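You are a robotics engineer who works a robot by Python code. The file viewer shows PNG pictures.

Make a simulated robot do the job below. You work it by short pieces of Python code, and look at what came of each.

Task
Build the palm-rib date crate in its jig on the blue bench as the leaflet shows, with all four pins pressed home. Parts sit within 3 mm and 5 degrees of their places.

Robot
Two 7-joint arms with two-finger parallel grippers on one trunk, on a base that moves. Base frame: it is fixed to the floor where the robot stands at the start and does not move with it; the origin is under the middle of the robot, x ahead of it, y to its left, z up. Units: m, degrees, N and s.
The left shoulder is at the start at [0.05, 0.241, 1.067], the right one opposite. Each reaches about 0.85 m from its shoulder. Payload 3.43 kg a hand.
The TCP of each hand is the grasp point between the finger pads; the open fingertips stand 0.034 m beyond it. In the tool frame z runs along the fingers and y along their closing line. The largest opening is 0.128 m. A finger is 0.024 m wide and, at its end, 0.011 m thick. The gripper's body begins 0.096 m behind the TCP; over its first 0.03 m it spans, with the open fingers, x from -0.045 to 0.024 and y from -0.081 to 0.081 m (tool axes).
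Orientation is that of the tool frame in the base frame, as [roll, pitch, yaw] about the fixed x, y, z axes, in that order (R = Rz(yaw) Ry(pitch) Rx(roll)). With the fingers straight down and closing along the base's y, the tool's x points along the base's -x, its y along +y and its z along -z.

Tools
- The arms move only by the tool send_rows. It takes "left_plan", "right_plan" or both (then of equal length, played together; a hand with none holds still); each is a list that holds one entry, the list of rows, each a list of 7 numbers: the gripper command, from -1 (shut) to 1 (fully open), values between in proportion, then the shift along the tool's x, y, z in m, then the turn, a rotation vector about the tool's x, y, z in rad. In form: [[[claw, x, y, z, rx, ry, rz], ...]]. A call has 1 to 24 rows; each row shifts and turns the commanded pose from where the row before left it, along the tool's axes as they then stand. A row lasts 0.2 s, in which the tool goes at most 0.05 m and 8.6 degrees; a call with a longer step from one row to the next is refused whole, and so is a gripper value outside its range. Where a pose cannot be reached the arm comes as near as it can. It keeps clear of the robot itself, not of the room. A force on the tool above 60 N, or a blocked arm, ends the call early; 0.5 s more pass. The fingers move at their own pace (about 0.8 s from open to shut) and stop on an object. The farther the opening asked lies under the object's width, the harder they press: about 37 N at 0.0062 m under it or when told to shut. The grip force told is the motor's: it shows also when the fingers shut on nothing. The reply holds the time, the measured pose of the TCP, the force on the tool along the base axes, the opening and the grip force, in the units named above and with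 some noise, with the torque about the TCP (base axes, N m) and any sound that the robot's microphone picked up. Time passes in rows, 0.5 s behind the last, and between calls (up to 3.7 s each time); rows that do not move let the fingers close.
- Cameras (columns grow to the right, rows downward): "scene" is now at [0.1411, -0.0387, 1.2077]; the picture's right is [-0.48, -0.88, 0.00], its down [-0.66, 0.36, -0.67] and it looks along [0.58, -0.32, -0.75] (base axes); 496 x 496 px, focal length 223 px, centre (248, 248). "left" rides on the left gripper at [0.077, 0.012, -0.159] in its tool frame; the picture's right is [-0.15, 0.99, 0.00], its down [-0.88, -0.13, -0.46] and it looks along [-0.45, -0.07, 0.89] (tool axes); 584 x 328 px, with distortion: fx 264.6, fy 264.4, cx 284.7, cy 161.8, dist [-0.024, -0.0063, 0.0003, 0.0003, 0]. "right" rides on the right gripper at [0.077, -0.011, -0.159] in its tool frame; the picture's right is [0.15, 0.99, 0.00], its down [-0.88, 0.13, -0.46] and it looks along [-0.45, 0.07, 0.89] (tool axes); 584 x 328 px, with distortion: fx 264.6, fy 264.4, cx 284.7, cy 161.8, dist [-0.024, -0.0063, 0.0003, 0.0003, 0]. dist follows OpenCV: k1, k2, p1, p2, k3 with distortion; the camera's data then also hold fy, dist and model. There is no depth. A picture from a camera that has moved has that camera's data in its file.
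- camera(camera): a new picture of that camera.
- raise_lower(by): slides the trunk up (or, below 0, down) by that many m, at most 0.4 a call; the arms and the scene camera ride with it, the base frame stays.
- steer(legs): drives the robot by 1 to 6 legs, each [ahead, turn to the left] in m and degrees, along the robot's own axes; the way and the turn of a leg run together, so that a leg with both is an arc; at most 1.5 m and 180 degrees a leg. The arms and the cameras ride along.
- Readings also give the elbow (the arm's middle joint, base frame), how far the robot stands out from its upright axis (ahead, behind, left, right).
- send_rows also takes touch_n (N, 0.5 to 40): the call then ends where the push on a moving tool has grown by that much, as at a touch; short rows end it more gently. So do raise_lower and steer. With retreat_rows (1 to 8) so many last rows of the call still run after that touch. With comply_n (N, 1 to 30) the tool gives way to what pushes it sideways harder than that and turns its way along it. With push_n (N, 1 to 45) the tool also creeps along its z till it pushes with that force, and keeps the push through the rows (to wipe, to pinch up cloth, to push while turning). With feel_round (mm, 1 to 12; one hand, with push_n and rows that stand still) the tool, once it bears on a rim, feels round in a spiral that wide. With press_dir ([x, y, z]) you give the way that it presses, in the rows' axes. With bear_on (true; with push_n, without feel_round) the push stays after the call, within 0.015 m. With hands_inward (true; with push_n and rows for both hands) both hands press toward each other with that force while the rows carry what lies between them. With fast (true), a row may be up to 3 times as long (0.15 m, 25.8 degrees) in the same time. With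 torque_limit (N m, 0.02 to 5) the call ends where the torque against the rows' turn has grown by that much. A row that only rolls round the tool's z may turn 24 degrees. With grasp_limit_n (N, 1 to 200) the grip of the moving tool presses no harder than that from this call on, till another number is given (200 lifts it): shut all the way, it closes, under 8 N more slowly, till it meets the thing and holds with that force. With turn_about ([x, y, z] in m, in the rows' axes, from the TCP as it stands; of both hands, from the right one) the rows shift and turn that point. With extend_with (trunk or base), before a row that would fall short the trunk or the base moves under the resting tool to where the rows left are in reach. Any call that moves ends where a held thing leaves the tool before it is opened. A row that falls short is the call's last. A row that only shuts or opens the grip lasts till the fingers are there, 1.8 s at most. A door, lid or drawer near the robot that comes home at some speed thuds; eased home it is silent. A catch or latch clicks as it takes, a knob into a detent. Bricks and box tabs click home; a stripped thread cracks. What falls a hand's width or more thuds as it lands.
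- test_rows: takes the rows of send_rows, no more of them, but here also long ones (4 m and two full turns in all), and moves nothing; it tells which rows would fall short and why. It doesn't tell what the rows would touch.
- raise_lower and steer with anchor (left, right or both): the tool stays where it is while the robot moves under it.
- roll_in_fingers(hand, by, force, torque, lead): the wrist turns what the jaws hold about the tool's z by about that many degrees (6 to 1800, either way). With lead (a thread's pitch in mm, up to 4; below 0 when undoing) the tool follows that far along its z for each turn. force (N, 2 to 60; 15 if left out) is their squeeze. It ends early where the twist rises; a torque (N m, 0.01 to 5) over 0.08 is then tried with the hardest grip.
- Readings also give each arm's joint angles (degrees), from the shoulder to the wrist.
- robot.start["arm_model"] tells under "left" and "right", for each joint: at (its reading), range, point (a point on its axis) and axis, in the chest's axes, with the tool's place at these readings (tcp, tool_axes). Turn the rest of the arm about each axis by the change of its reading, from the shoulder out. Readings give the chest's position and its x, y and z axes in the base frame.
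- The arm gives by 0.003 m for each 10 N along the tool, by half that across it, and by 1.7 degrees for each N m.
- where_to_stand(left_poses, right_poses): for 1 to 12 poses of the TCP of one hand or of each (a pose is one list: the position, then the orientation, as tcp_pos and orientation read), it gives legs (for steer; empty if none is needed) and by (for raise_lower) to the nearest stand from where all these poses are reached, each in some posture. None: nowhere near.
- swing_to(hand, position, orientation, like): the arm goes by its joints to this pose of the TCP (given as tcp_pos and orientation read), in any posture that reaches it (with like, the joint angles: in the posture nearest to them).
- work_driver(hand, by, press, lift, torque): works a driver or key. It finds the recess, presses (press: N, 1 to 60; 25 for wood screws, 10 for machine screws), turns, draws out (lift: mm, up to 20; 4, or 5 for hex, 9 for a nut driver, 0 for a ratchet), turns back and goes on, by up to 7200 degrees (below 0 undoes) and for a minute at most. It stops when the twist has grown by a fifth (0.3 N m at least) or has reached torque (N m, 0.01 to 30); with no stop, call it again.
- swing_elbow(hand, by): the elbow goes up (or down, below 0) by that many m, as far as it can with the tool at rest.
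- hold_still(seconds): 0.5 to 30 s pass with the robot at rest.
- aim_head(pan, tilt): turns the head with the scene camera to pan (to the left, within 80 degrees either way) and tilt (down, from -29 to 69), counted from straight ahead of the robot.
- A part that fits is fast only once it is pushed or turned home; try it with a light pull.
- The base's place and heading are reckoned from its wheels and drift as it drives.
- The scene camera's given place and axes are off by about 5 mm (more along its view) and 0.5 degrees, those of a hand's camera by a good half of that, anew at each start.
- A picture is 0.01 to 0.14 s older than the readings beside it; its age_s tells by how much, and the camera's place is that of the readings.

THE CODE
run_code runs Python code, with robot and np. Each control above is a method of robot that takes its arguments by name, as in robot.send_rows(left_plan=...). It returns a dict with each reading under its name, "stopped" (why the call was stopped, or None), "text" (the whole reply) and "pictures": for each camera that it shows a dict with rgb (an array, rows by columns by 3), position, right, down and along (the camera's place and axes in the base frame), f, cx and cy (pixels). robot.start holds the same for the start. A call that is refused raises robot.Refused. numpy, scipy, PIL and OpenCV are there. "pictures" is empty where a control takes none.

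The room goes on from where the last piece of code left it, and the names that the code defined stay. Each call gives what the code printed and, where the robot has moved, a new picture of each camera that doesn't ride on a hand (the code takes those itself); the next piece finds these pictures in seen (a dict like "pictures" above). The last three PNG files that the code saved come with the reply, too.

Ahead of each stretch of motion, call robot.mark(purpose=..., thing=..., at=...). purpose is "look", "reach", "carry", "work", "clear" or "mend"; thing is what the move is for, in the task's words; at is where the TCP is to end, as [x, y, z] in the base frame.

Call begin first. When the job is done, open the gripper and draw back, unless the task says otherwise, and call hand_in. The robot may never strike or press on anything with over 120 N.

Request:
begin()

```text
The code runs in /workdir/runs/start0.
t: 0.0
left_tcp_pos: [0.3694, -0.0541, 1.1042]
left_orientation: [-180.0, 0.0, -179.9]
left_force: [0.7, 0.5, 0.2]
left_wrist_torque: [0.01, -0.01, -0.02]
left_finger_gap: 0.1283
left_gripper_force: 0.0
left_joint angles: [116.6, -1.6, -70.1, 73.2, -67.9, 114.1, -95.6]
left_elbow: [0.3219, 0.214, 1.2097]
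right_tcp_pos: [0.2554, -0.3576, 1.1343]
right_orientation: [-180.0, -0.1, 180.0]
right_force: [-0.5, 0.0, 0.2]
right_wrist_torque: [-0.04, -0.01, 0.0]
right_finger_gap: 0.1278
right_gripper_force: 0.1
right_joint angles: [11.3, 119.6, 32.4, 109.5, -42.8, 115.2, -143.5]
right_elbow: [0.0338, -0.5038, 1.2305]
trunk travel left (down, up): [-0.238, 0.163]
robot x, y, heading: [-0.0006, 0.0002, -0.2]
stands out: [0.414, 0.28, 0.296, 0.579]
chest position: [-0.0003, 0.0009, 1.0683]
chest axes: [[1.0, 0.0, 0.0], [0.0, 1.0, 0.0], [0.0, 0.0, 1.0]]
head pan, tilt: [-28.6, 48.2]
at 0 s; pictures: scene
```

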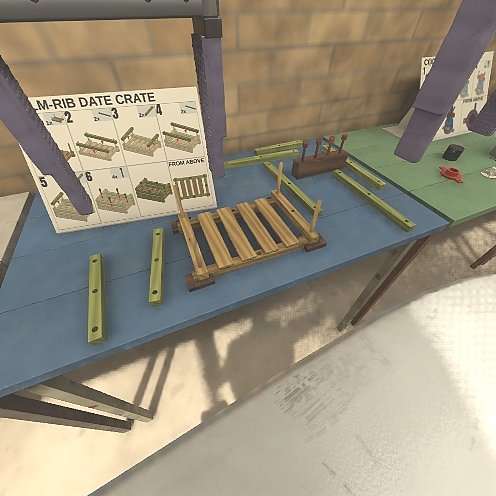

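```python
from PIL import Image
import cv2, json
print(robot.start.keys())
for k,v in robot.start.items():
    if k not in('pictures','text'): print(k,v)
def cam(n):
    r=robot.camera(camera=n); p=r['pictures'][n]
    return p
P={}
for n in ['scene','left','right']:
    p=cam(n); P[n]=p
    print(n,{k:v for k,v in p.items() if k!='rgb'})
    im=Image.fromarray(p['rgb']); im.resize((im.width*2,im.height*2),Image.LANCZOS).save(n+'.png')
```

```text
dict_keys(['stopped', 'text', 't', 'left_tcp_pos', 'left_orientation', 'left_force', 'left_wrist_torque', 'left_finger_gap', 'left_gripper_force', 'left_joint angles', 'left_elbow', 'right_tcp_pos', 'right_orientation', 'right_force', 'right_wrist_torque', 'right_finger_gap', 'right_gripper_force', 'right_joint angles', 'right_elbow', 'trunk travel left (down, up)', 'robot x, y, heading', 'stands out', 'chest position', 'chest axes', 'head pan, tilt', 'pictures', 'arm_model'])
stopped None
t 0.0
left_tcp_pos [0.3694, -0.0541, 1.1042]
left_orientation [-180.0, 0.0, -179.9]
left_force [0.7, 0.5, 0.2]
left_wrist_torque [0.01, -0.01, -0.02]
left_finger_gap 0.1283
left_gripper_force 0.0
left_joint angles [116.6, -1.6, -70.1, 73.2, -67.9, 114.1, -95.6]
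left_elbow [0.3219, 0.214, 1.2097]
right_tcp_pos [0.2554, -0.3576, 1.1343]
right_orientation [-180.0, -0.1, 180.0]
right_force [-0.5, 0.0, 0.2]
right_wrist_torque [-0.04, -0.01, 0.0]
right_finger_gap 0.1278
right_gripper_force 0.1
right_joint angles [11.3, 119.6, 32.4, 109.5, -42.8, 115.2, -143.5]
right_elbow [0.0338, -0.5038, 1.2305]
trunk travel left (down, up) [-0.238, 0.163]
robot x, y, heading [-0.0006, 0.0002, -0.2]
stands out [0.414, 0.28, 0.296, 0.579]
chest position [-0.0003, 0.0009, 1.0683]
chest axes [[1.0, 0.0, 0.0], [0.0, 1.0, 0.0], [0.0, 0.0, 1.0]]
head pan, tilt [-28.6, 48.2]
arm_model {'left': {'at': [116.55, -1.62, -70.1, 73.18, -67.91, 114.14, -95.62], 'range': [[-66.0, 170.0], [-23.0, 147.0], [-147.0, 147.0], [2.0, 144.0], [-164.0, 164.0], [-115.0, 115.0], [-172.0, 172.0]], 'point': [[0.05, 0.1768, 0.0], [0.05, 0.2412, 0.0], [0.1332, 0.2385, 0.0416], [0.3237, 0.2136, 0.1444], [0.3505, 0.1314, 0.1905], [0.3689, -0.0539, 0.2741], [0.3689, -0.0539, 0.2191]], 'axis': [[0.0, -1.0, 0.0], [-0.447, 0.0, 0.8945], [-0.8942, 0.0282, -0.4468], [0.4117, -0.3403, -0.8454], [-0.0903, 0.9079, -0.4094], [0.9951, 0.099, 0.0], [0.0, 0.0004, 1.0]], 'slides': [False, False, False, False, False, False, False], 'tcp': [0.3689, -0.0539, 0.0381], 'tool_axes': [[-1.0, -0.001, 0.0], [-0.001, 1.0, -0.0004], [0.0, -0.0004, -1.0]]}, 'right': {'at': [11.33, 119.59, 32.37, 109.48, -42.81, 115.16, -143.47], 'range': [[-66.0, 170.0], [-23.0, 147.0], [-147.0, 147.0], [2.0, 144.0], [-164.0, 164.0], [-115.0, 115.0], [-172.0, 172.0]], 'point': [[0.05, -0.1767, 0.0], [0.05, -0.2411, 0.0], [0.041, -0.322, 0.045], [0.0346, -0.5054, 0.1626], [0.1075, -0.4683, 0.2167], [0.2558, -0.3583, 0.3035], [0.2558, -0.3583, 0.2485]], 'axis': [[0.0, -1.0, 0.0], [-0.9805, 0.0, -0.1965], [-0.0971, -0.8695, 0.4842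], [-0.6693, 0.4171, 0.6149], [0.7268, 0.5392, 0.4254], [-0.5958, 0.8032, -0.0002], [0.0003, 0.0, -1.0]], 'slides': [False, False, False, False, False, False, False], 'tcp': [0.2558, -0.3583, 0.0675], 'tool_axes': [[-1.0, -0.0007, -0.0003], [-0.0007, 1.0, 0.0], [0.0003, 0.0, -1.0]]}}
scene {'position': array([ 0.1411, -0.0387,  1.2077]), 'right': array([-0.4781, -0.8783,  0.    ]), 'down': array([-0.6551,  0.3566, -0.666 ]), 'along': array([ 0.585 , -0.3185, -0.7459]), 'f': 223.2, 'cx': 248.0, 'cy': 248.0, 'age_s': 0.036}
left {'position': array([ 0.2915, -0.0417,  1.2644]), 'right': array([ 1.463e-01,  9.893e-01, -5.000e-04]), 'down': array([ 0.8809, -0.13  ,  0.4552]), 'along': array([ 0.4502, -0.067 , -0.8904]), 'f': 264.6, 'cx': 284.7, 'cy': 161.8, 'fy': 264.4, 'dist': array([-0.024 , -0.0063,  0.0003,  0.0003,  0.    ]), 'model': 'radial', 'age_s': 0.047}
right {'position': array([ 0.1791, -0.3696,  1.2918]), 'right': array([-0.1469,  0.9891, -0.    ]), 'down': array([0.8802, 0.1307, 0.4562]), 'along': array([ 0.4513,  0.067 , -0.8898]), 'f': 264.6, 'cx': 284.7, 'cy': 161.8, 'fy': 264.4, 'dist': array([-0.024 , -0.0063,  0.0003,  0.0003,  0.    ]), 'model': 'radial', 'age_s': 0.056}
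at 0 s; pictures: scene.png, left.png, right.png
```

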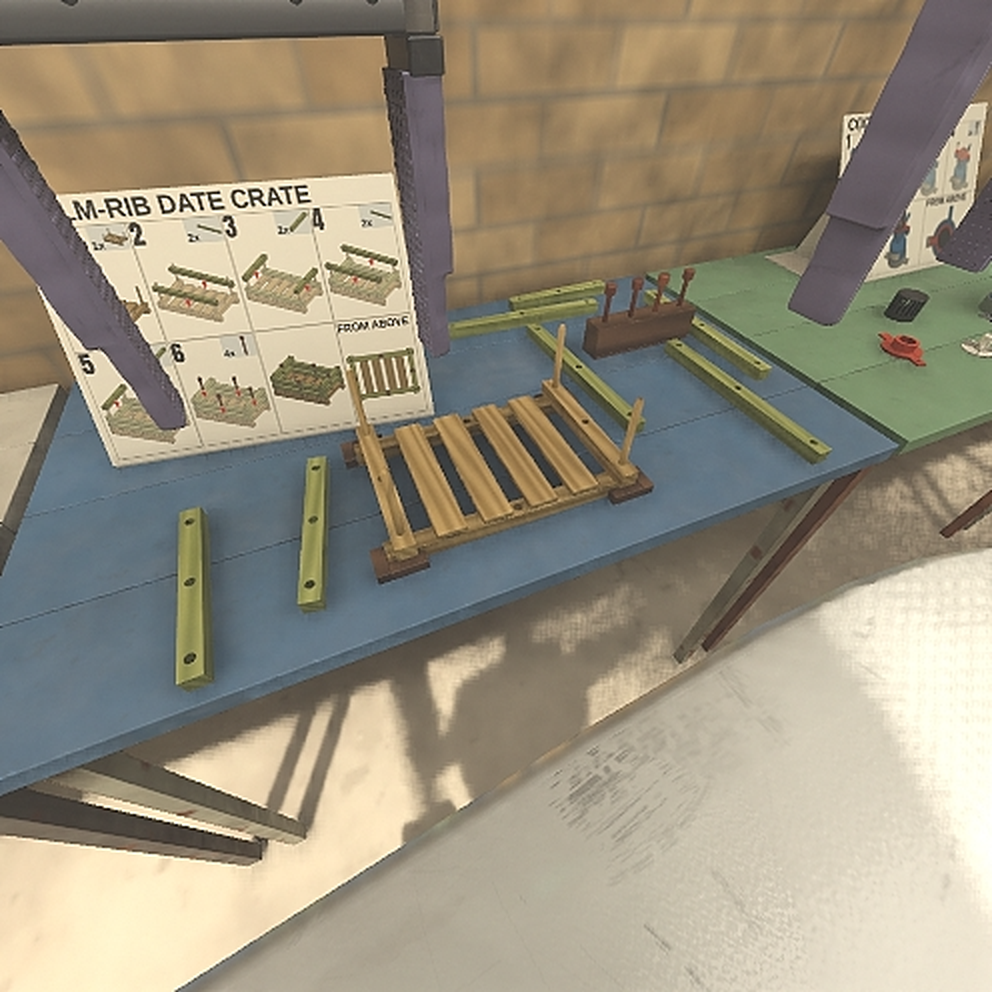

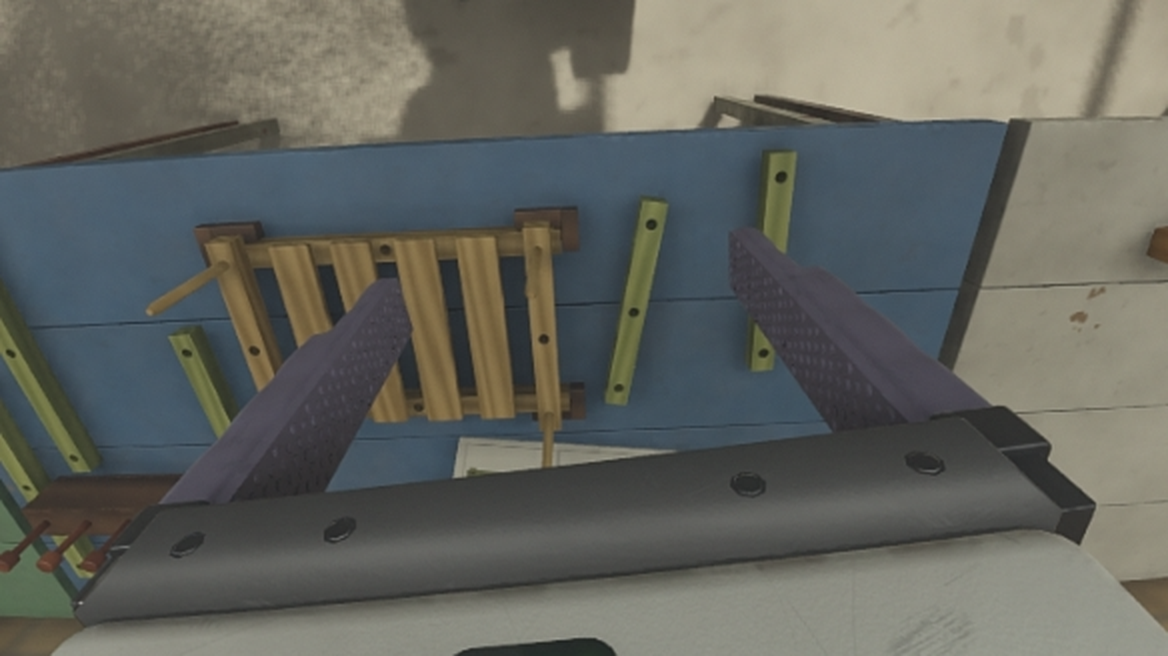

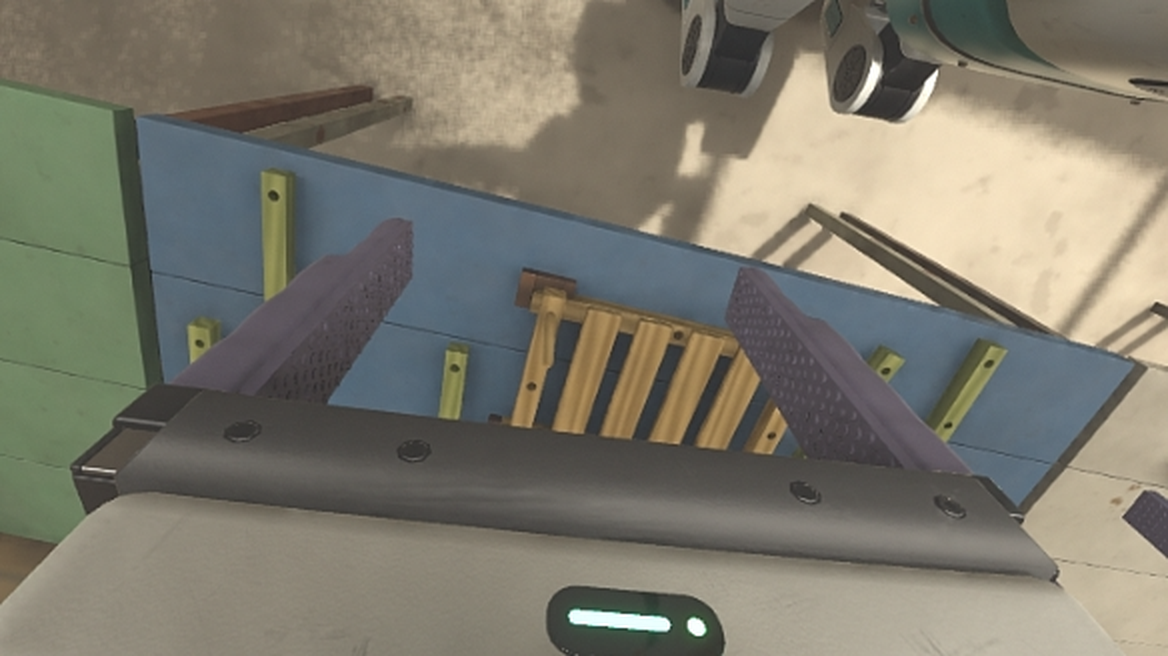

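```python
def avg(n,k=6):
    ps=[cam(n) for _ in range(k)]
    p=dict(ps[-1]); p['rgb']=np.mean([q['rgb'].astype(float) for q in ps],0).round().astype(np.uint8)
    for kk in ['position','right','down','along']:
        p[kk]=np.mean([q[kk] for q in ps],0)
    return p
def crop(p,box,s,name):
    rgb=p['rgb'] if isinstance(p,dict) else p
    im=Image.fromarray(rgb).crop(box); im=im.resize((int(im.width*s),int(im.height*s)),Image.BICUBIC); im.save(name); return im
S0=avg('scene');L0=avg('left');R0=avg('right')
crop(S0,(20,80,230,240),6,'a.png')
crop(S0,(215,125,425,245),6,'b.png')
crop(S0,(160,150,340,300),6,'c.png')
```

```text
at 0 s; pictures: a.png, b.png, c.png
```

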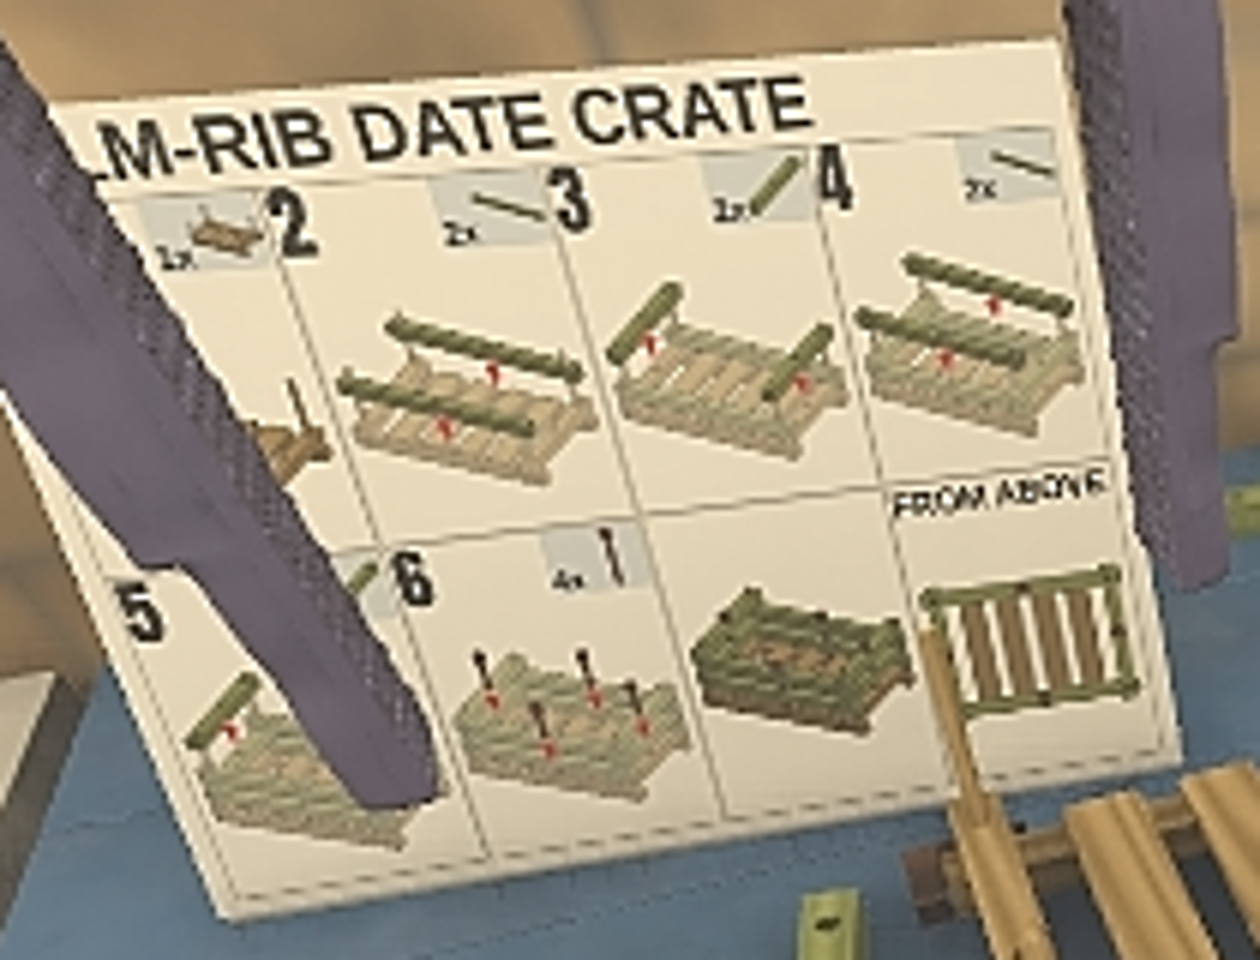

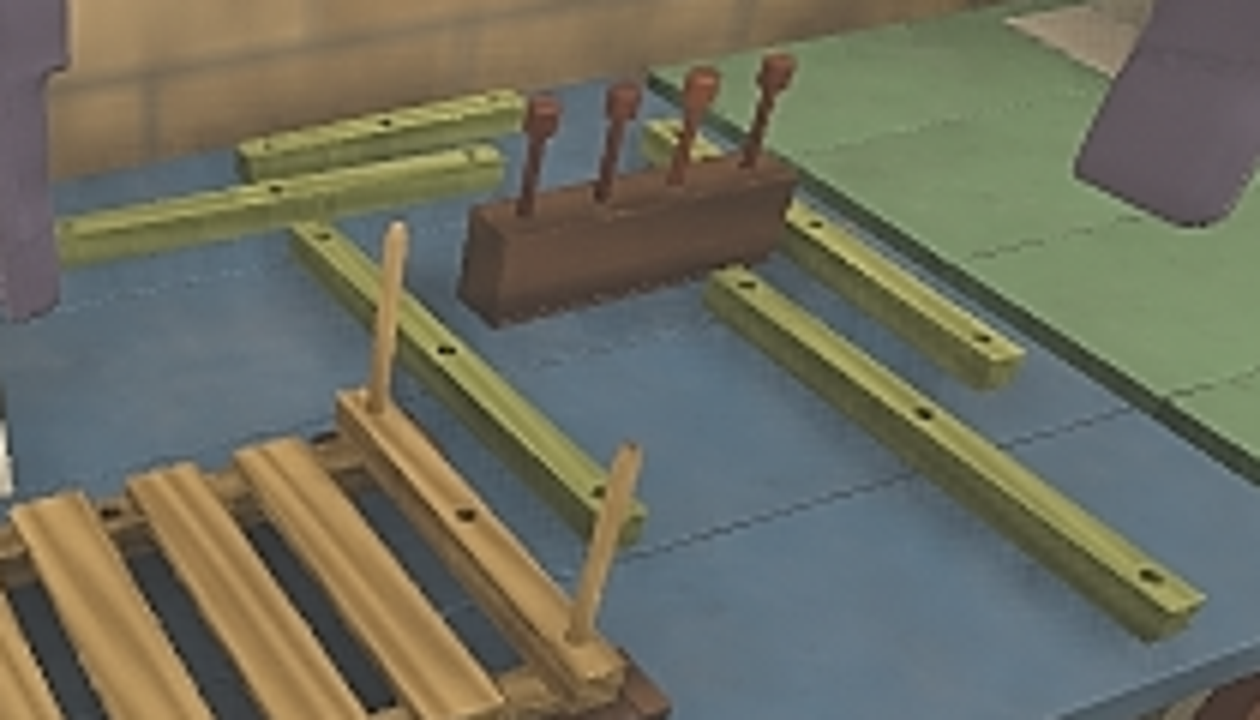

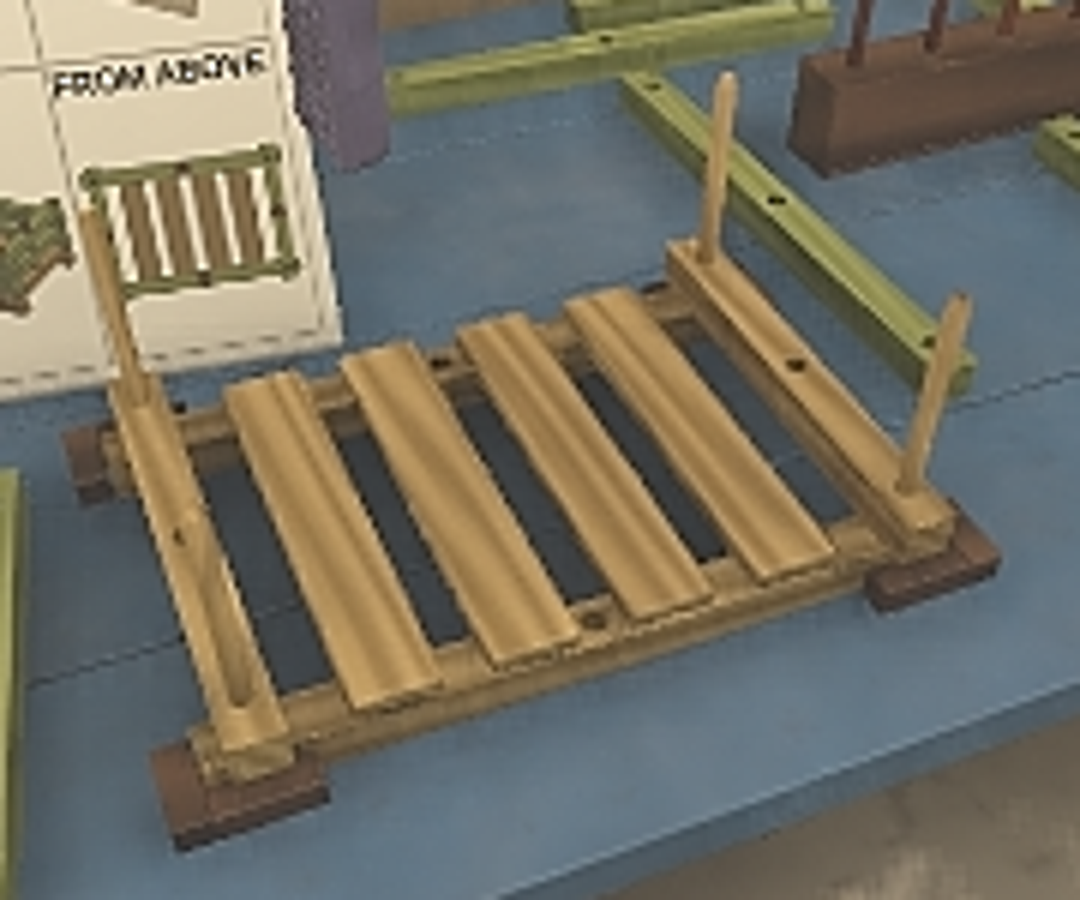

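```python
from scipy.spatial.transform import Rotation as Rot
from scipy.optimize import least_squares
np.set_printoptions(precision=4,suppress=True,linewidth=160)
def Kd(p):
    K=np.array([[p['f'],0,p['cx']],[0,p.get('fy',p['f']),p['cy']],[0,0,1.]])
    d=np.array(p.get('dist',np.zeros(5)),float)
    return K,d
def Rc(p):
    M=np.array([p['right'],p['down'],p['along']],float).T
    U,_,Vt=np.linalg.svd(M); return U@Vt
def ray(p,uv):
    K,d=Kd(p); n=cv2.undistortPoints(np.array([[uv]],float),K,d)[0,0]
    v=Rc(p)@np.array([n[0],n[1],1]); return np.array(p['position'],float),v/np.linalg.norm(v)
def proj(p,X):
    X=np.asarray(X,float); sh=X.shape[:-1]
    c=(X.reshape(-1,3)-p['position'])@Rc(p)
    K,d=Kd(p); x=c[:,0]/c[:,2]; y=c[:,1]/c[:,2]; r2=x*x+y*y
    f=1+d[0]*r2+d[1]*r2**2+d[4]*r2**3
    xd=x*f+2*d[2]*x*y+d[3]*(r2+2*x*x); yd=y*f+d[2]*(r2+2*y*y)+2*d[3]*x*y
    o=np.stack([K[0,0]*xd+K[0,2],K[1,1]*yd+K[1,2]],1); o[(c[:,2]<=0)|(r2>4)]=-1e4
    return o.reshape(*sh,2)
def onz(p,uv,z):
    o,v=ray(p,uv); return o+v*(z-o[2])/v[2]
def tri(obs):
    A=np.zeros((3,3));b=np.zeros(3)
    for p,uv in obs:
        o,v=ray(p,uv);M=np.eye(3)-np.outer(v,v);A+=M;b+=M@o
    X=np.linalg.solve(A,b)
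    return X,[np.round(proj(p,X)-uv,1) for p,uv in obs]
from PIL import ImageDraw
def gcrop(p,box,s,name,pts=None,step=10,gain=1.0):
    rgb=p['rgb'] if isinstance(p,dict) else p
    rgb=np.clip(rgb.astype(float)*gain,0,255).astype(np.uint8)
    im=Image.fromarray(rgb).crop(box); im=im.resize((int(im.width*s),int(im.height*s)),Image.BICUBIC)
    d=ImageDraw.Draw(im)
    for u in range((box[0]//step+1)*step,box[2],step):
        x=(u-box[0]+.5)*s; d.line([x,0,x,6],fill='yellow'); d.text((x-8,7),str(u),fill='yellow')
    for v in range((box[1]//step+1)*step,box[3],step):
        y=(v-box[1]+.5)*s; d.line([0,y,6,y],fill='yellow'); d.text((8,y-5),str(v),fill='yellow')
    if pts is not None:
        for u,v in np.reshape(pts,(-1,2)):
            x=(u-box[0]+.5)*s;y=(v-box[1]+.5)*s; d.line([x-4,y,x+4,y],fill='red'); d.line([x,y-4,x,y+4],fill='red')
    im.save(name); return im
gcrop(L0,(0,60,300,310),4,'a.png',step=20,gain=1.5)
gcrop(L0,(240,60,420,240),6,'b.png',gain=1.5)
gcrop(R0,(70,60,520,250),3,'c.png',step=20,gain=1.3)
```

```text
at 0 s; pictures: a.png, b.png, c.png
```

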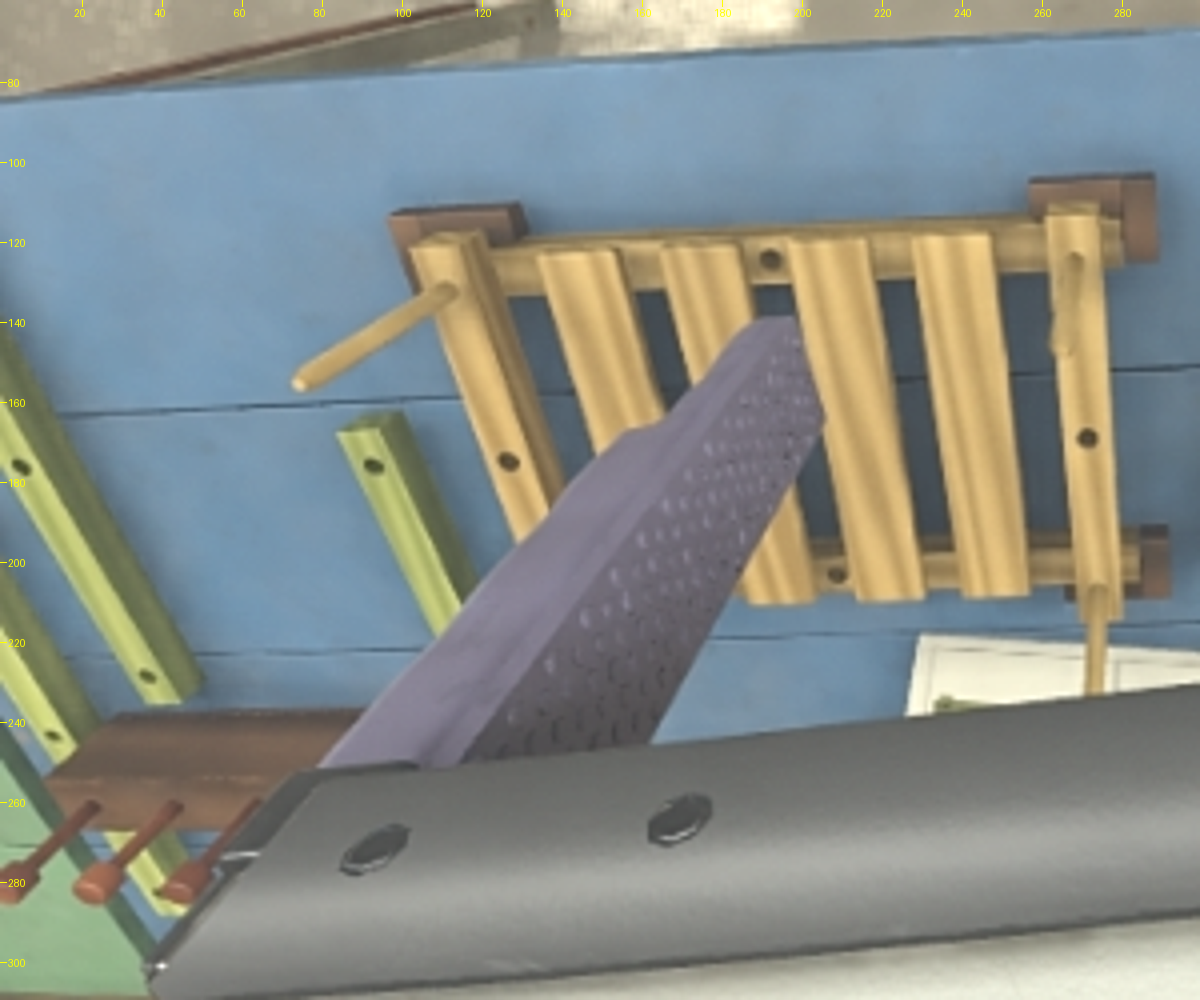

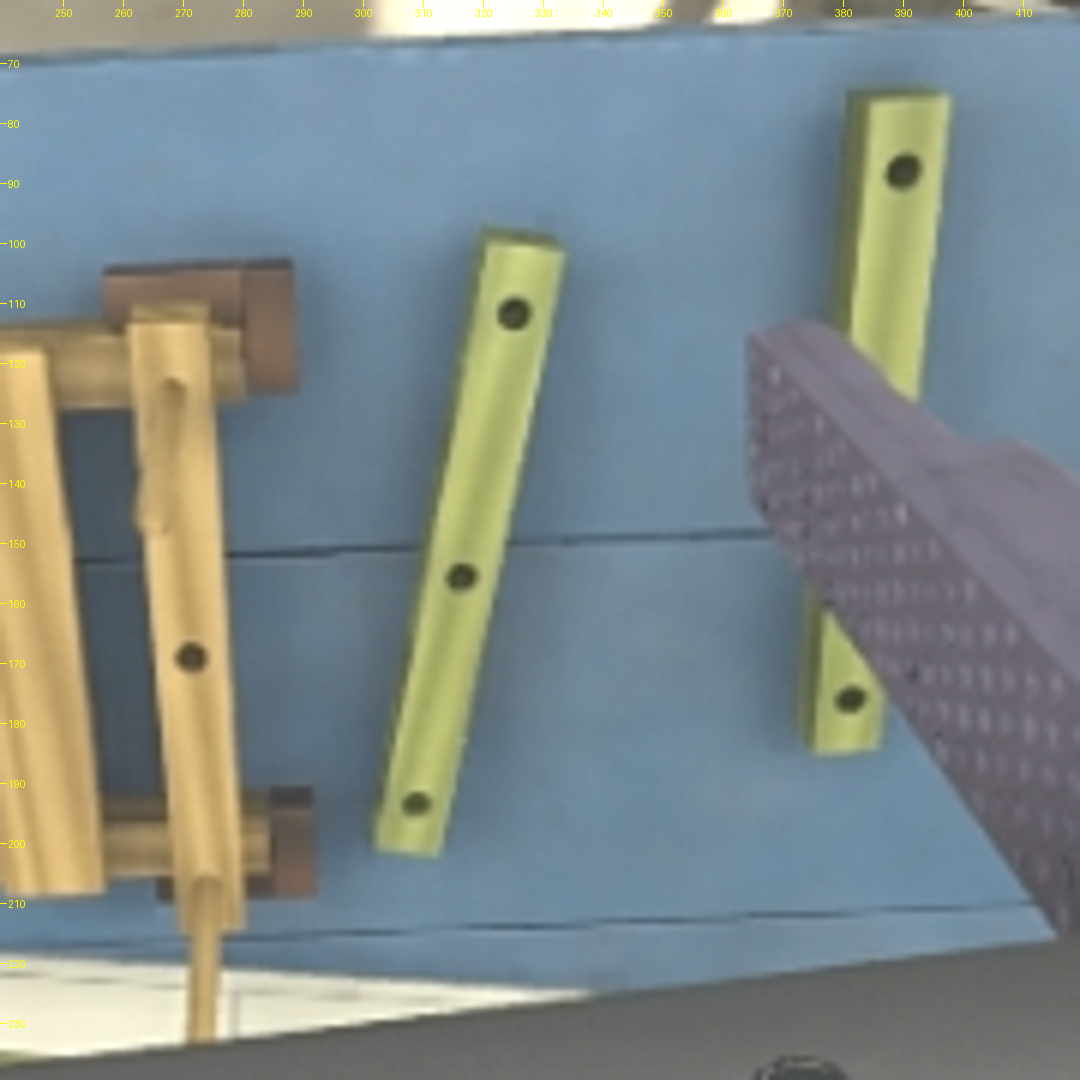

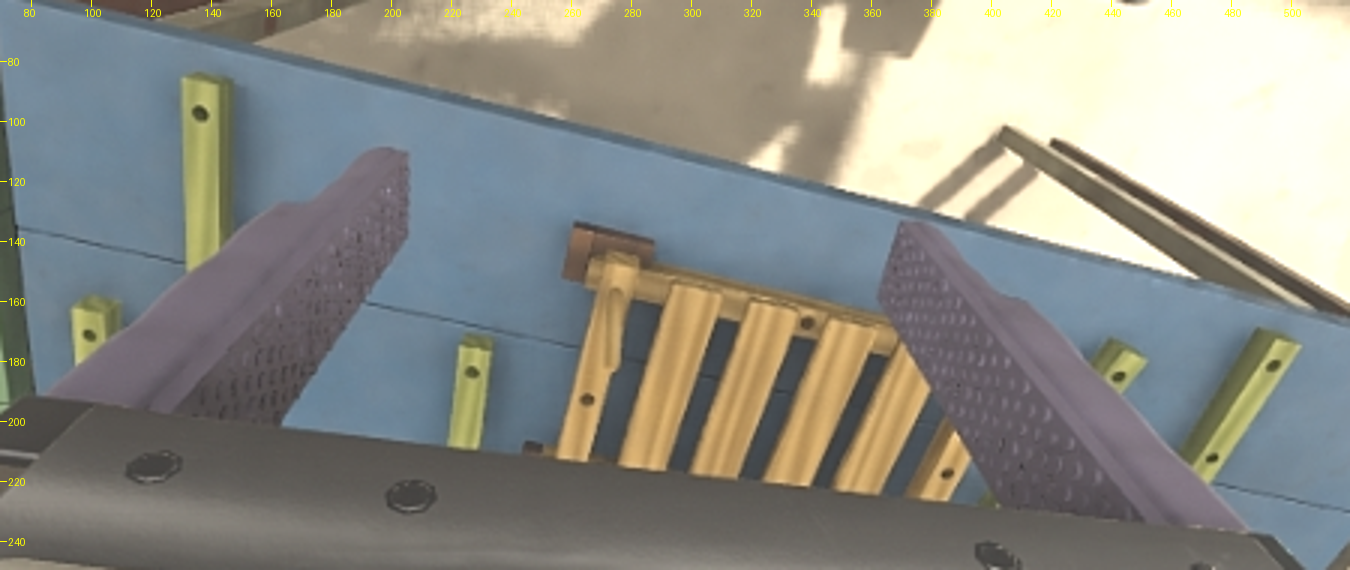

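```python
def blob(p,uv,r=4,ch=None):
    g=p['rgb'].astype(float); g=g[...,:2].mean(2) if ch is None else g[...,ch]
    u,v=int(round(uv[0])),int(round(uv[1]))
    w=g[v-2:v+3,u-2:u+3]; i,j=np.unravel_index(np.argmin(cv2.GaussianBlur(g,(0,0),0.8)[v-2:v+3,u-2:u+3]),w.shape); u+=j-2; v+=i-2
    w=g[v-r:v+r+1,u-r:u+r+1]
    W=cv2.resize(w,None,fx=8,fy=8,interpolation=cv2.INTER_CUBIC)
    lo=W[r*8:r*8+8,r*8:r*8+8].min(); hi=np.percentile(w,65)
    m=(W<(lo+hi)/2).astype(np.uint8); n,lab=cv2.connectedComponents(m)
    l=lab[r*8+4,r*8+4]; ys,xs=np.nonzero(lab==l)
    return np.array([u-r+(xs.mean()+.5)/8-.5,v-r+(ys.mean()+.5)/8-.5])
obs={
 'A1':[(S0,(95,329)),(L0,(390,88)),(R0,(494,181))],
 'A2':[(S0,(95,290)),(R0,(474,212))],
 'A3':[(S0,(95,260)),(L0,(381,176))],
 'B1':[(S0,(155,292)),(L0,(325,112)),(R0,(443,185))],
 'B2':[(S0,(156,259)),(L0,(316,156))],
 'B3':[(S0,(157,233)),(L0,(309,193))],
 'mL':[(L0,(271,169)),(R0,(385,217))],
 'mR':[(S0,(292,210)),(L0,(127,175)),(R0,(265,193))],
 'mN':[(S0,(258,253)),(L0,(192,124)),(R0,(339,167))],
 'mF':[(S0,(233,210)),(L0,(209,203))],
 'C1':[(S0,(314,207)),(L0,(93,176)),(R0,(227,184))],
 'D1':[(S0,(406,220)),(R0,(136,97))],
 'D2':[(S0,(369,193)),(L0,(5,176))],
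 'D3':[(S0,(339,172)),(L0,(36,229))],
 'E1':[(S0,(378,181)),(R0,(99,171))],
 'E2':[(S0,(350,162)),(L0,(13,243))],
}
O={}
for k,o in obs.items():
    O[k]=[(p,blob(p,uv)) for p,uv in o]
    X,e=tri(O[k]); print(k,X,e)
```

```text
A1 [0.4071 0.1229 0.813 ] [array([2.9, 1.1]), array([ 1.4, -0.5]), array([0.4, 1.9])]
A2 [0.4923 0.1187 0.8125] [array([1.6, 1.7]), array([0.8, 2. ])]
A3 [0.5747 0.1098 0.8201] [array([ 1.8, -0.5]), array([ 1.9, -0.2])]
B1 [0.4315 0.0114 0.8148] [array([2.4, 0.8]), array([ 1.5, -0.7]), array([0.2, 1.9])]
B2 [ 0.5111 -0.0116  0.8221] [array([ 1.5, -0.5]), array([ 1.7, -0.3])]
B3 [ 0.5939 -0.0341  0.8203] [array([ 1.4, -0.5]), array([ 1.7, -0.3])]
mL [ 0.5153 -0.0991  0.8379] [array([ 0.2, -1.6]), array([-0.5,  1.3])]
mR [ 0.4884 -0.3642  0.8399] [array([ 1.7, -0.3]), array([ 2.4, -1.2]), array([-0.1,  1.6])]
mN [ 0.419  -0.2227  0.8185] [array([2. , 0.1]), array([ 2. , -0.7]), array([0. , 1.5])]
mF [ 0.5854 -0.2377  0.823 ] [array([ 1.3, -0.8]), array([ 2.1, -0.5])]
C1 [ 0.4958 -0.4467  0.8106] [array([ 4.4, -2. ]), array([ 7. , -1.3]), array([0.5, 1.1])]
D1 [ 0.3318 -0.6192  0.8161] [array([0.6, 0.4]), array([0.2, 1. ])]
D2 [ 0.4646 -0.6288  0.8223] [array([ 1.5, -1.2]), array([ 3.2, -0.6])]
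D3 [ 0.5883 -0.6272  0.8393] [array([-0.3,  0.2]), array([-0.7,  0.2])]
E1 [ 0.5082 -0.7206  0.8063] [array([0.4, 0.5]), array([0.1, 1. ])]
E2 [ 0.6275 -0.713   0.8254] [array([ 2.4, -2.4]), array([ 5.6, -2.1])]
at 0 s; pictures: none, as the robot has not moved
```

```python
def ortho(p,z,xr,yr,res=0.001):
    xs=np.arange(xr[1],xr[0],-res); ys=np.arange(yr[1],yr[0],-res)
    X,Y=np.meshgrid(xs,ys,indexing='ij'); uv=proj(p,np.stack([X,Y,np.full_like(X,z)],-1)).astype(np.float32)
    return cv2.remap(p['rgb'],uv[...,0],uv[...,1],cv2.INTER_CUBIC)
def showortho(p,z,xr,yr,res,name,step=0.1,gain=1,pts=None):
    im=Image.fromarray(np.clip(ortho(p,z,xr,yr,res)*float(gain),0,255).astype(np.uint8)); d=ImageDraw.Draw(im)
    for x in np.arange(np.ceil(xr[0]/step)*step,xr[1],step):
        v=(xr[1]-x)/res; d.line([0,v,12,v],fill='yellow'); d.text((14,v-5),'%.3f'%x,fill='yellow')
    for y in np.arange(np.ceil(yr[0]/step)*step,yr[1],step):
        u=(yr[1]-y)/res; d.line([u,0,u,12],fill='yellow'); d.text((u-12,14),'%.3f'%y,fill='yellow')
    if pts is not None:
        for q in pts:
            x=(yr[1]-q[1])/res;y=(xr[1]-q[0])/res; d.line([x-5,y,x+5,y],fill='red'); d.line([x,y-5,x,y+5],fill='red')
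    im.save(name)
showortho(S0,0.82,(0.25,1.1),(-0.9,0.4),0.001,'a.png')
for k,uvs in {'C':[(314,207),(289,183),(268,164)],'F':[(260.5,156),(294,150)],'G':[(259,149),(279,145),(298,141)],'E':[(378,181),(350,162),(328,146)]}.items():
    print(k,[onz(S0,uv,0.82) for uv in uvs])
for uv in [(56,233),(216,207)]: print(onz(S0,uv,0.80))
```

```text
C [array([ 0.4917, -0.4389,  0.82  ]), array([ 0.6243, -0.4487,  0.82  ]), array([ 0.7585, -0.4547,  0.82  ])]
F [array([ 0.8223, -0.462 ,  0.82  ]), array([ 0.803 , -0.5996,  0.82  ])]
G [array([ 0.8744, -0.4862,  0.82  ]), array([ 0.8668, -0.5736,  0.82  ]), array([ 0.8608, -0.6623,  0.82  ])]
E [array([ 0.4984, -0.7041,  0.82  ]), array([ 0.6315, -0.718 ,  0.82  ]), array([ 0.7672, -0.7379,  0.82  ])]
[0.746  0.2015 0.8   ]
[ 0.6471 -0.2074  0.8   ]
at 0 s; pictures: a.png
```

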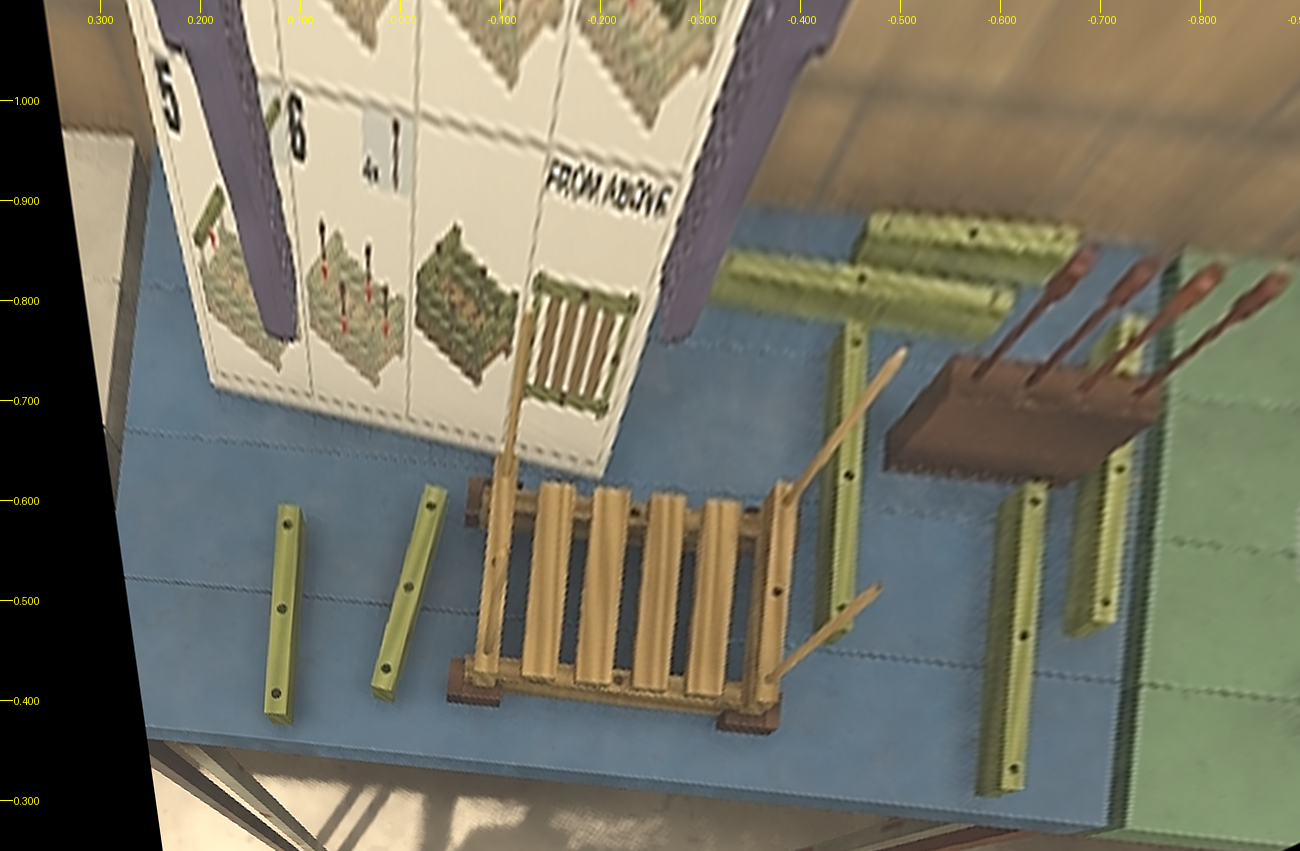

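```python
for i in range(4):
    r=robot.camera(camera='right'); p=r['pictures']['right']; print(r['right_tcp_pos'],r['right_orientation'],p['position'],p['along'],r['right_joint angles'],r['chest position'],r['robot x, y, heading'])
print(repr(p['position'].tolist()), r['text'])
T={'D':[0.465,-0.625,0.838,180,0,176],'C':[0.624,-0.449,0.838,180,0,177],'E':[0.632,-0.718,0.838,180,0,173],'F':[0.822,-0.462,0.838,180,0,82],'G':[0.867,-0.574,0.838,180,0,86],'pin':[0.65,-0.66,0.93,180,0,86]}
for k,v in T.items():
    try: print(k,robot.where_to_stand(right_poses=[v])['text'])
    except Exception as e: print(k,e)
gcrop(R0,(300,0,584,120),4,'a.png',step=20)
# leaflet
a=onz(S0,(56.5,232.5),0.80);b=onz(S0,(216.5,206.5),0.80)
o,v=ray(S0,(196,86.5)); e=(a-b)/np.linalg.norm(a-b); t=(b-o)@e/(v@e); print('leaflet',a,b,o+t*v,np.linalg.norm(o+t*v-b))
for uv in [(368,46),(440,60),(345,42),(415,55)]: print(onz(R0,uv,0.05))
```

```text
Traceback (most recent call last):
  File "code6", line 3, in <module>
    r=robot.camera(camera='right'); p=r['pictures']['right']; print(r['right_tcp_pos'],r['right_orientation'],p['position'],p['along'],r['right_joint angles'],r['chest position'],r['robot x, y, heading'])
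                                                                    ~^^^^^^^^^^^^^^^^^
KeyError: 'right_tcp_pos'
at 0 s; pictures: none, as the robot has not moved
```

```python
for i in range(4):
    r=robot.camera(camera='right'); p=r['pictures']['right']; print(p['position'],p['along'],p['right'])
print(repr(p['position'].tolist()), r['text'], r.keys())
T={'D':[0.465,-0.625,0.838,180,0,176],'C':[0.624,-0.449,0.838,180,0,177],'E':[0.632,-0.718,0.838,180,0,173],'F':[0.822,-0.462,0.838,180,0,82],'G':[0.867,-0.574,0.838,180,0,86],'pin':[0.65,-0.66,0.93,180,0,86]}
for k,v in T.items():
    try: print(k,robot.where_to_stand(right_poses=[v])['text'])
    except Exception as e: print(k,e)
gcrop(R0,(300,0,584,120),4,'a.png',step=20)
# leaflet
a=onz(S0,(56.5,232.5),0.80);b=onz(S0,(216.5,206.5),0.80)
o,v=ray(S0,(196,86.5)); e=(a-b)/np.linalg.norm(a-b); t=(b-o)@e/(v@e); print('leaflet',a,b,o+t*v,np.linalg.norm(o+t*v-b))
for uv in [(368,46),(440,60),(345,42),(415,55)]: print(onz(R0,uv,0.05))
```

```text
[ 0.1791 -0.3696  1.2918] [ 0.4513  0.067  -0.8898] [-0.1469  0.9891 -0.    ]
[ 0.1791 -0.3696  1.2918] [ 0.4513  0.067  -0.8898] [-0.1469  0.9891 -0.    ]
[ 0.1791 -0.3696  1.2918] [ 0.4513  0.067  -0.8898] [-0.1469  0.9891 -0.    ]
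[ 0.1791 -0.3696  1.2918] [ 0.4513  0.067  -0.8898] [-0.1469  0.9891 -0.    ]
[0.1791, -0.3696, 1.2918] taken dict_keys(['stopped', 'text', 'taken', 'pictures'])
D legs: [[0.0, -45.0], [0.1061, 0.0], [0.0, 45.0]]
by: 0.0
C legs: [[0.15, 0.0]]
by: 0.0
E legs: [[0.0, -63.4], [0.3354, 0.0], [0.0, 63.4]]
by: 0.0
F legs: [[0.0, -76.0], [0.3092, 0.0], [0.0, 136.0]]
by: 0.0
G legs: [[0.0, -71.6], [0.4743, 0.0], [0.0, 161.6]]
by: -0.1
pin legs: [[0.0, -56.3], [0.2704, 0.0], [0.0, 56.3]]
by: 0.1
leaflet [0.7475 0.2004 0.8   ] [ 0.6486 -0.2096  0.8   ] [ 0.7756 -0.2403  1.0646] 0.2951066322743444
[ 0.1974 -0.002   0.05  ]
[0.2026 0.3331 0.05  ]
[ 0.1972 -0.1047  0.05  ]
[0.2005 0.2142 0.05  ]
at 0 s; pictures: scene, a.png
```

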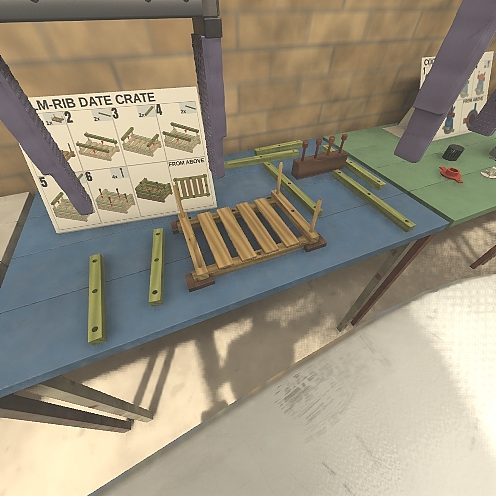

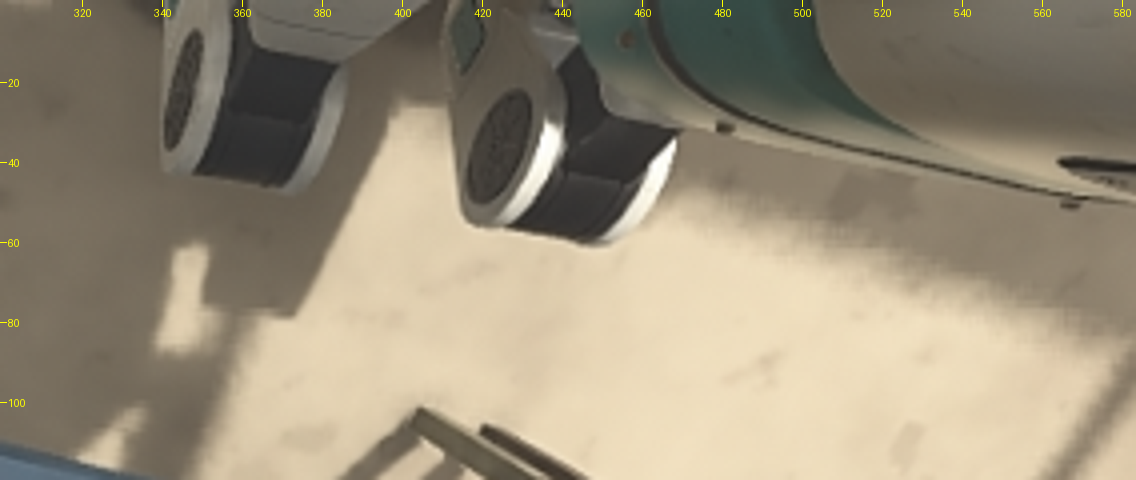

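```python
from scipy.spatial.transform import Slerp
from scipy.interpolate import PchipInterpolator
def RPY(o): return Rot.from_euler('xyz',o,degrees=True).as_matrix()
def Rdown(yaw): return RPY([180,0,yaw])
def eul(R): return Rot.from_matrix(R).as_euler('xyz',degrees=True)
AM=robot.start['arm_model']
MNT={}
for h,p in (('left',L0),('right',R0)):
    Rt=np.array(AM[h]['tool_axes']).T; U,_,Vt=np.linalg.svd(Rt); Rt=U@Vt
    MNT[h]=[Rt.T@Rc(p), Rt.T@(p['position']-(np.array(AM[h]['tcp'])+[0,0,1.0665]))]
    print(h,MNT[h])
def toolpose(h,p=None):
    p=p or cam(h); R=Rc(p)@MNT[h][0].T; return p['position']-R@MNT[h][1],R
def fk(h,q):
    m=AM[h]; R=np.eye(3); t=np.zeros(3); pts=[]
    for a,pt,ax,qq in zip(m['at'],m['point'],m['axis'],q):
        ax=np.array(ax)/np.linalg.norm(ax); pt=np.array(pt); pts.append(R@pt+t)
        Ri=Rot.from_rotvec(ax*np.radians(qq-a)).as_matrix(); t=t+R@(pt-Ri@pt); R=R@Ri
    return R@np.array(m['tcp'])+t,R@np.array(m['tool_axes']).T,pts
def claw(w): return float(np.clip(w/0.064-1,-1,1))
def torows(p0,R0_,poses,grips):
    rows=[];p,R=p0,R0_
    for (q,Q),g in zip(poses,grips):
        rows.append([float(g)]+[float(x) for x in R.T@(q-p)]+[float(x) for x in Rot.from_matrix(R.T@Q).as_rotvec()]); p,R=q,Q
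    return rows
def path(way,vmax=0.04,wmax=8.0,n=None):
    # way: list of [x,y,z,yaw(unwrapped)], smooth through them, eased at the ends
    W=np.array(way,float); d=np.diff(W,axis=0)
    c=np.maximum(np.maximum(np.linalg.norm(d[:,:3],axis=1)/vmax,np.abs(d[:,3])/wmax),1e-3)
    s=np.r_[0,np.cumsum(c)]; f=PchipInterpolator(s,W)
    F=f(np.linspace(0,s[-1],400)); d=np.diff(F,axis=0)
    c=np.maximum(np.maximum(np.linalg.norm(d[:,:3],axis=1)/vmax,np.abs(d[:,3])/wmax),1e-9); s2=np.r_[0,np.cumsum(c)]
    n=n or int(np.ceil(s2[-1]+1.0)); w=np.ones(n); w[0]=w[-1]=.5
    ss=np.cumsum(w)/w.sum()*s2[-1]
    Q=np.stack([np.interp(ss,s2,F[:,i]) for i in range(4)],1)
    return [(q[:3],Rdown(q[3])) for q in Q]
def test(h,way,y0):
    p,R=toolpose(h); P_=path([[*p,y0]]+way,n=24)
    return robot.test_rows(**{h+'_plan':[torows(p,R,P_,[1]*24)]})['text']
print('R D',test('right',[[0.465,-0.625,0.95,-4],[0.465,-0.625,0.838,-4]],180))
print('R C',test('right',[[0.55,-0.449,0.95,-4],[0.624,-0.449,0.838,-4]],180))
print('L park',test('left',[[0.36,0.22,1.0,-160]],-180))
print('L A',test('left',[[0.49,0.12,0.95,-4],[0.49,0.12,0.838,-4],[0.49,0.1,0.99,-4],[0.515,-0.1,0.99,-5],[0.515,-0.1,0.89,-5]],-180))
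print('L A2',test('left',[[0.49,0.12,0.95,-184],[0.49,0.12,0.838,-184],[0.49,0.1,0.99,-184],[0.515,-0.1,0.99,-185],[0.515,-0.1,0.89,-185]],-180))
```

```text
left [array([[-0.1473, -0.8807, -0.4501],
       [ 0.9891, -0.1311, -0.0671],
       [ 0.0001, -0.4551,  0.8904]]), array([ 0.0774,  0.0122, -0.1598])]
right [array([[ 0.1462, -0.8804, -0.4511],
       [ 0.9893,  0.1301,  0.0667],
       [-0.    , -0.456 ,  0.89  ]]), array([ 0.0767, -0.0112, -0.1578])]
R D every row is in reach
R C right hand would fall short: row 23, 24 (row 23: joint 1, 2 at its end (1 is at the shoulder); short by 0.029 m and 0.0 degrees; another posture of the arm reaches the last pose; with extend_with the robot looks for a place from which the rows are in reach)
L park every row is in reach
L A left hand would fall short: row 22 (row 22: the arm would meet the robot's body; short by 0.01 m and 0.0 degrees; another posture of the arm reaches the last pose; with extend_with the robot looks for a place from which the rows are in reach)
L A2 left hand would fall short: row 21 (row 21: the arm would meet the robot's body; short by 0.007 m and 0.0 degrees; another posture of the arm reaches the last pose; with extend_with the robot looks for a place from which the rows are in reach)
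at 0 s; pictures: scene
```

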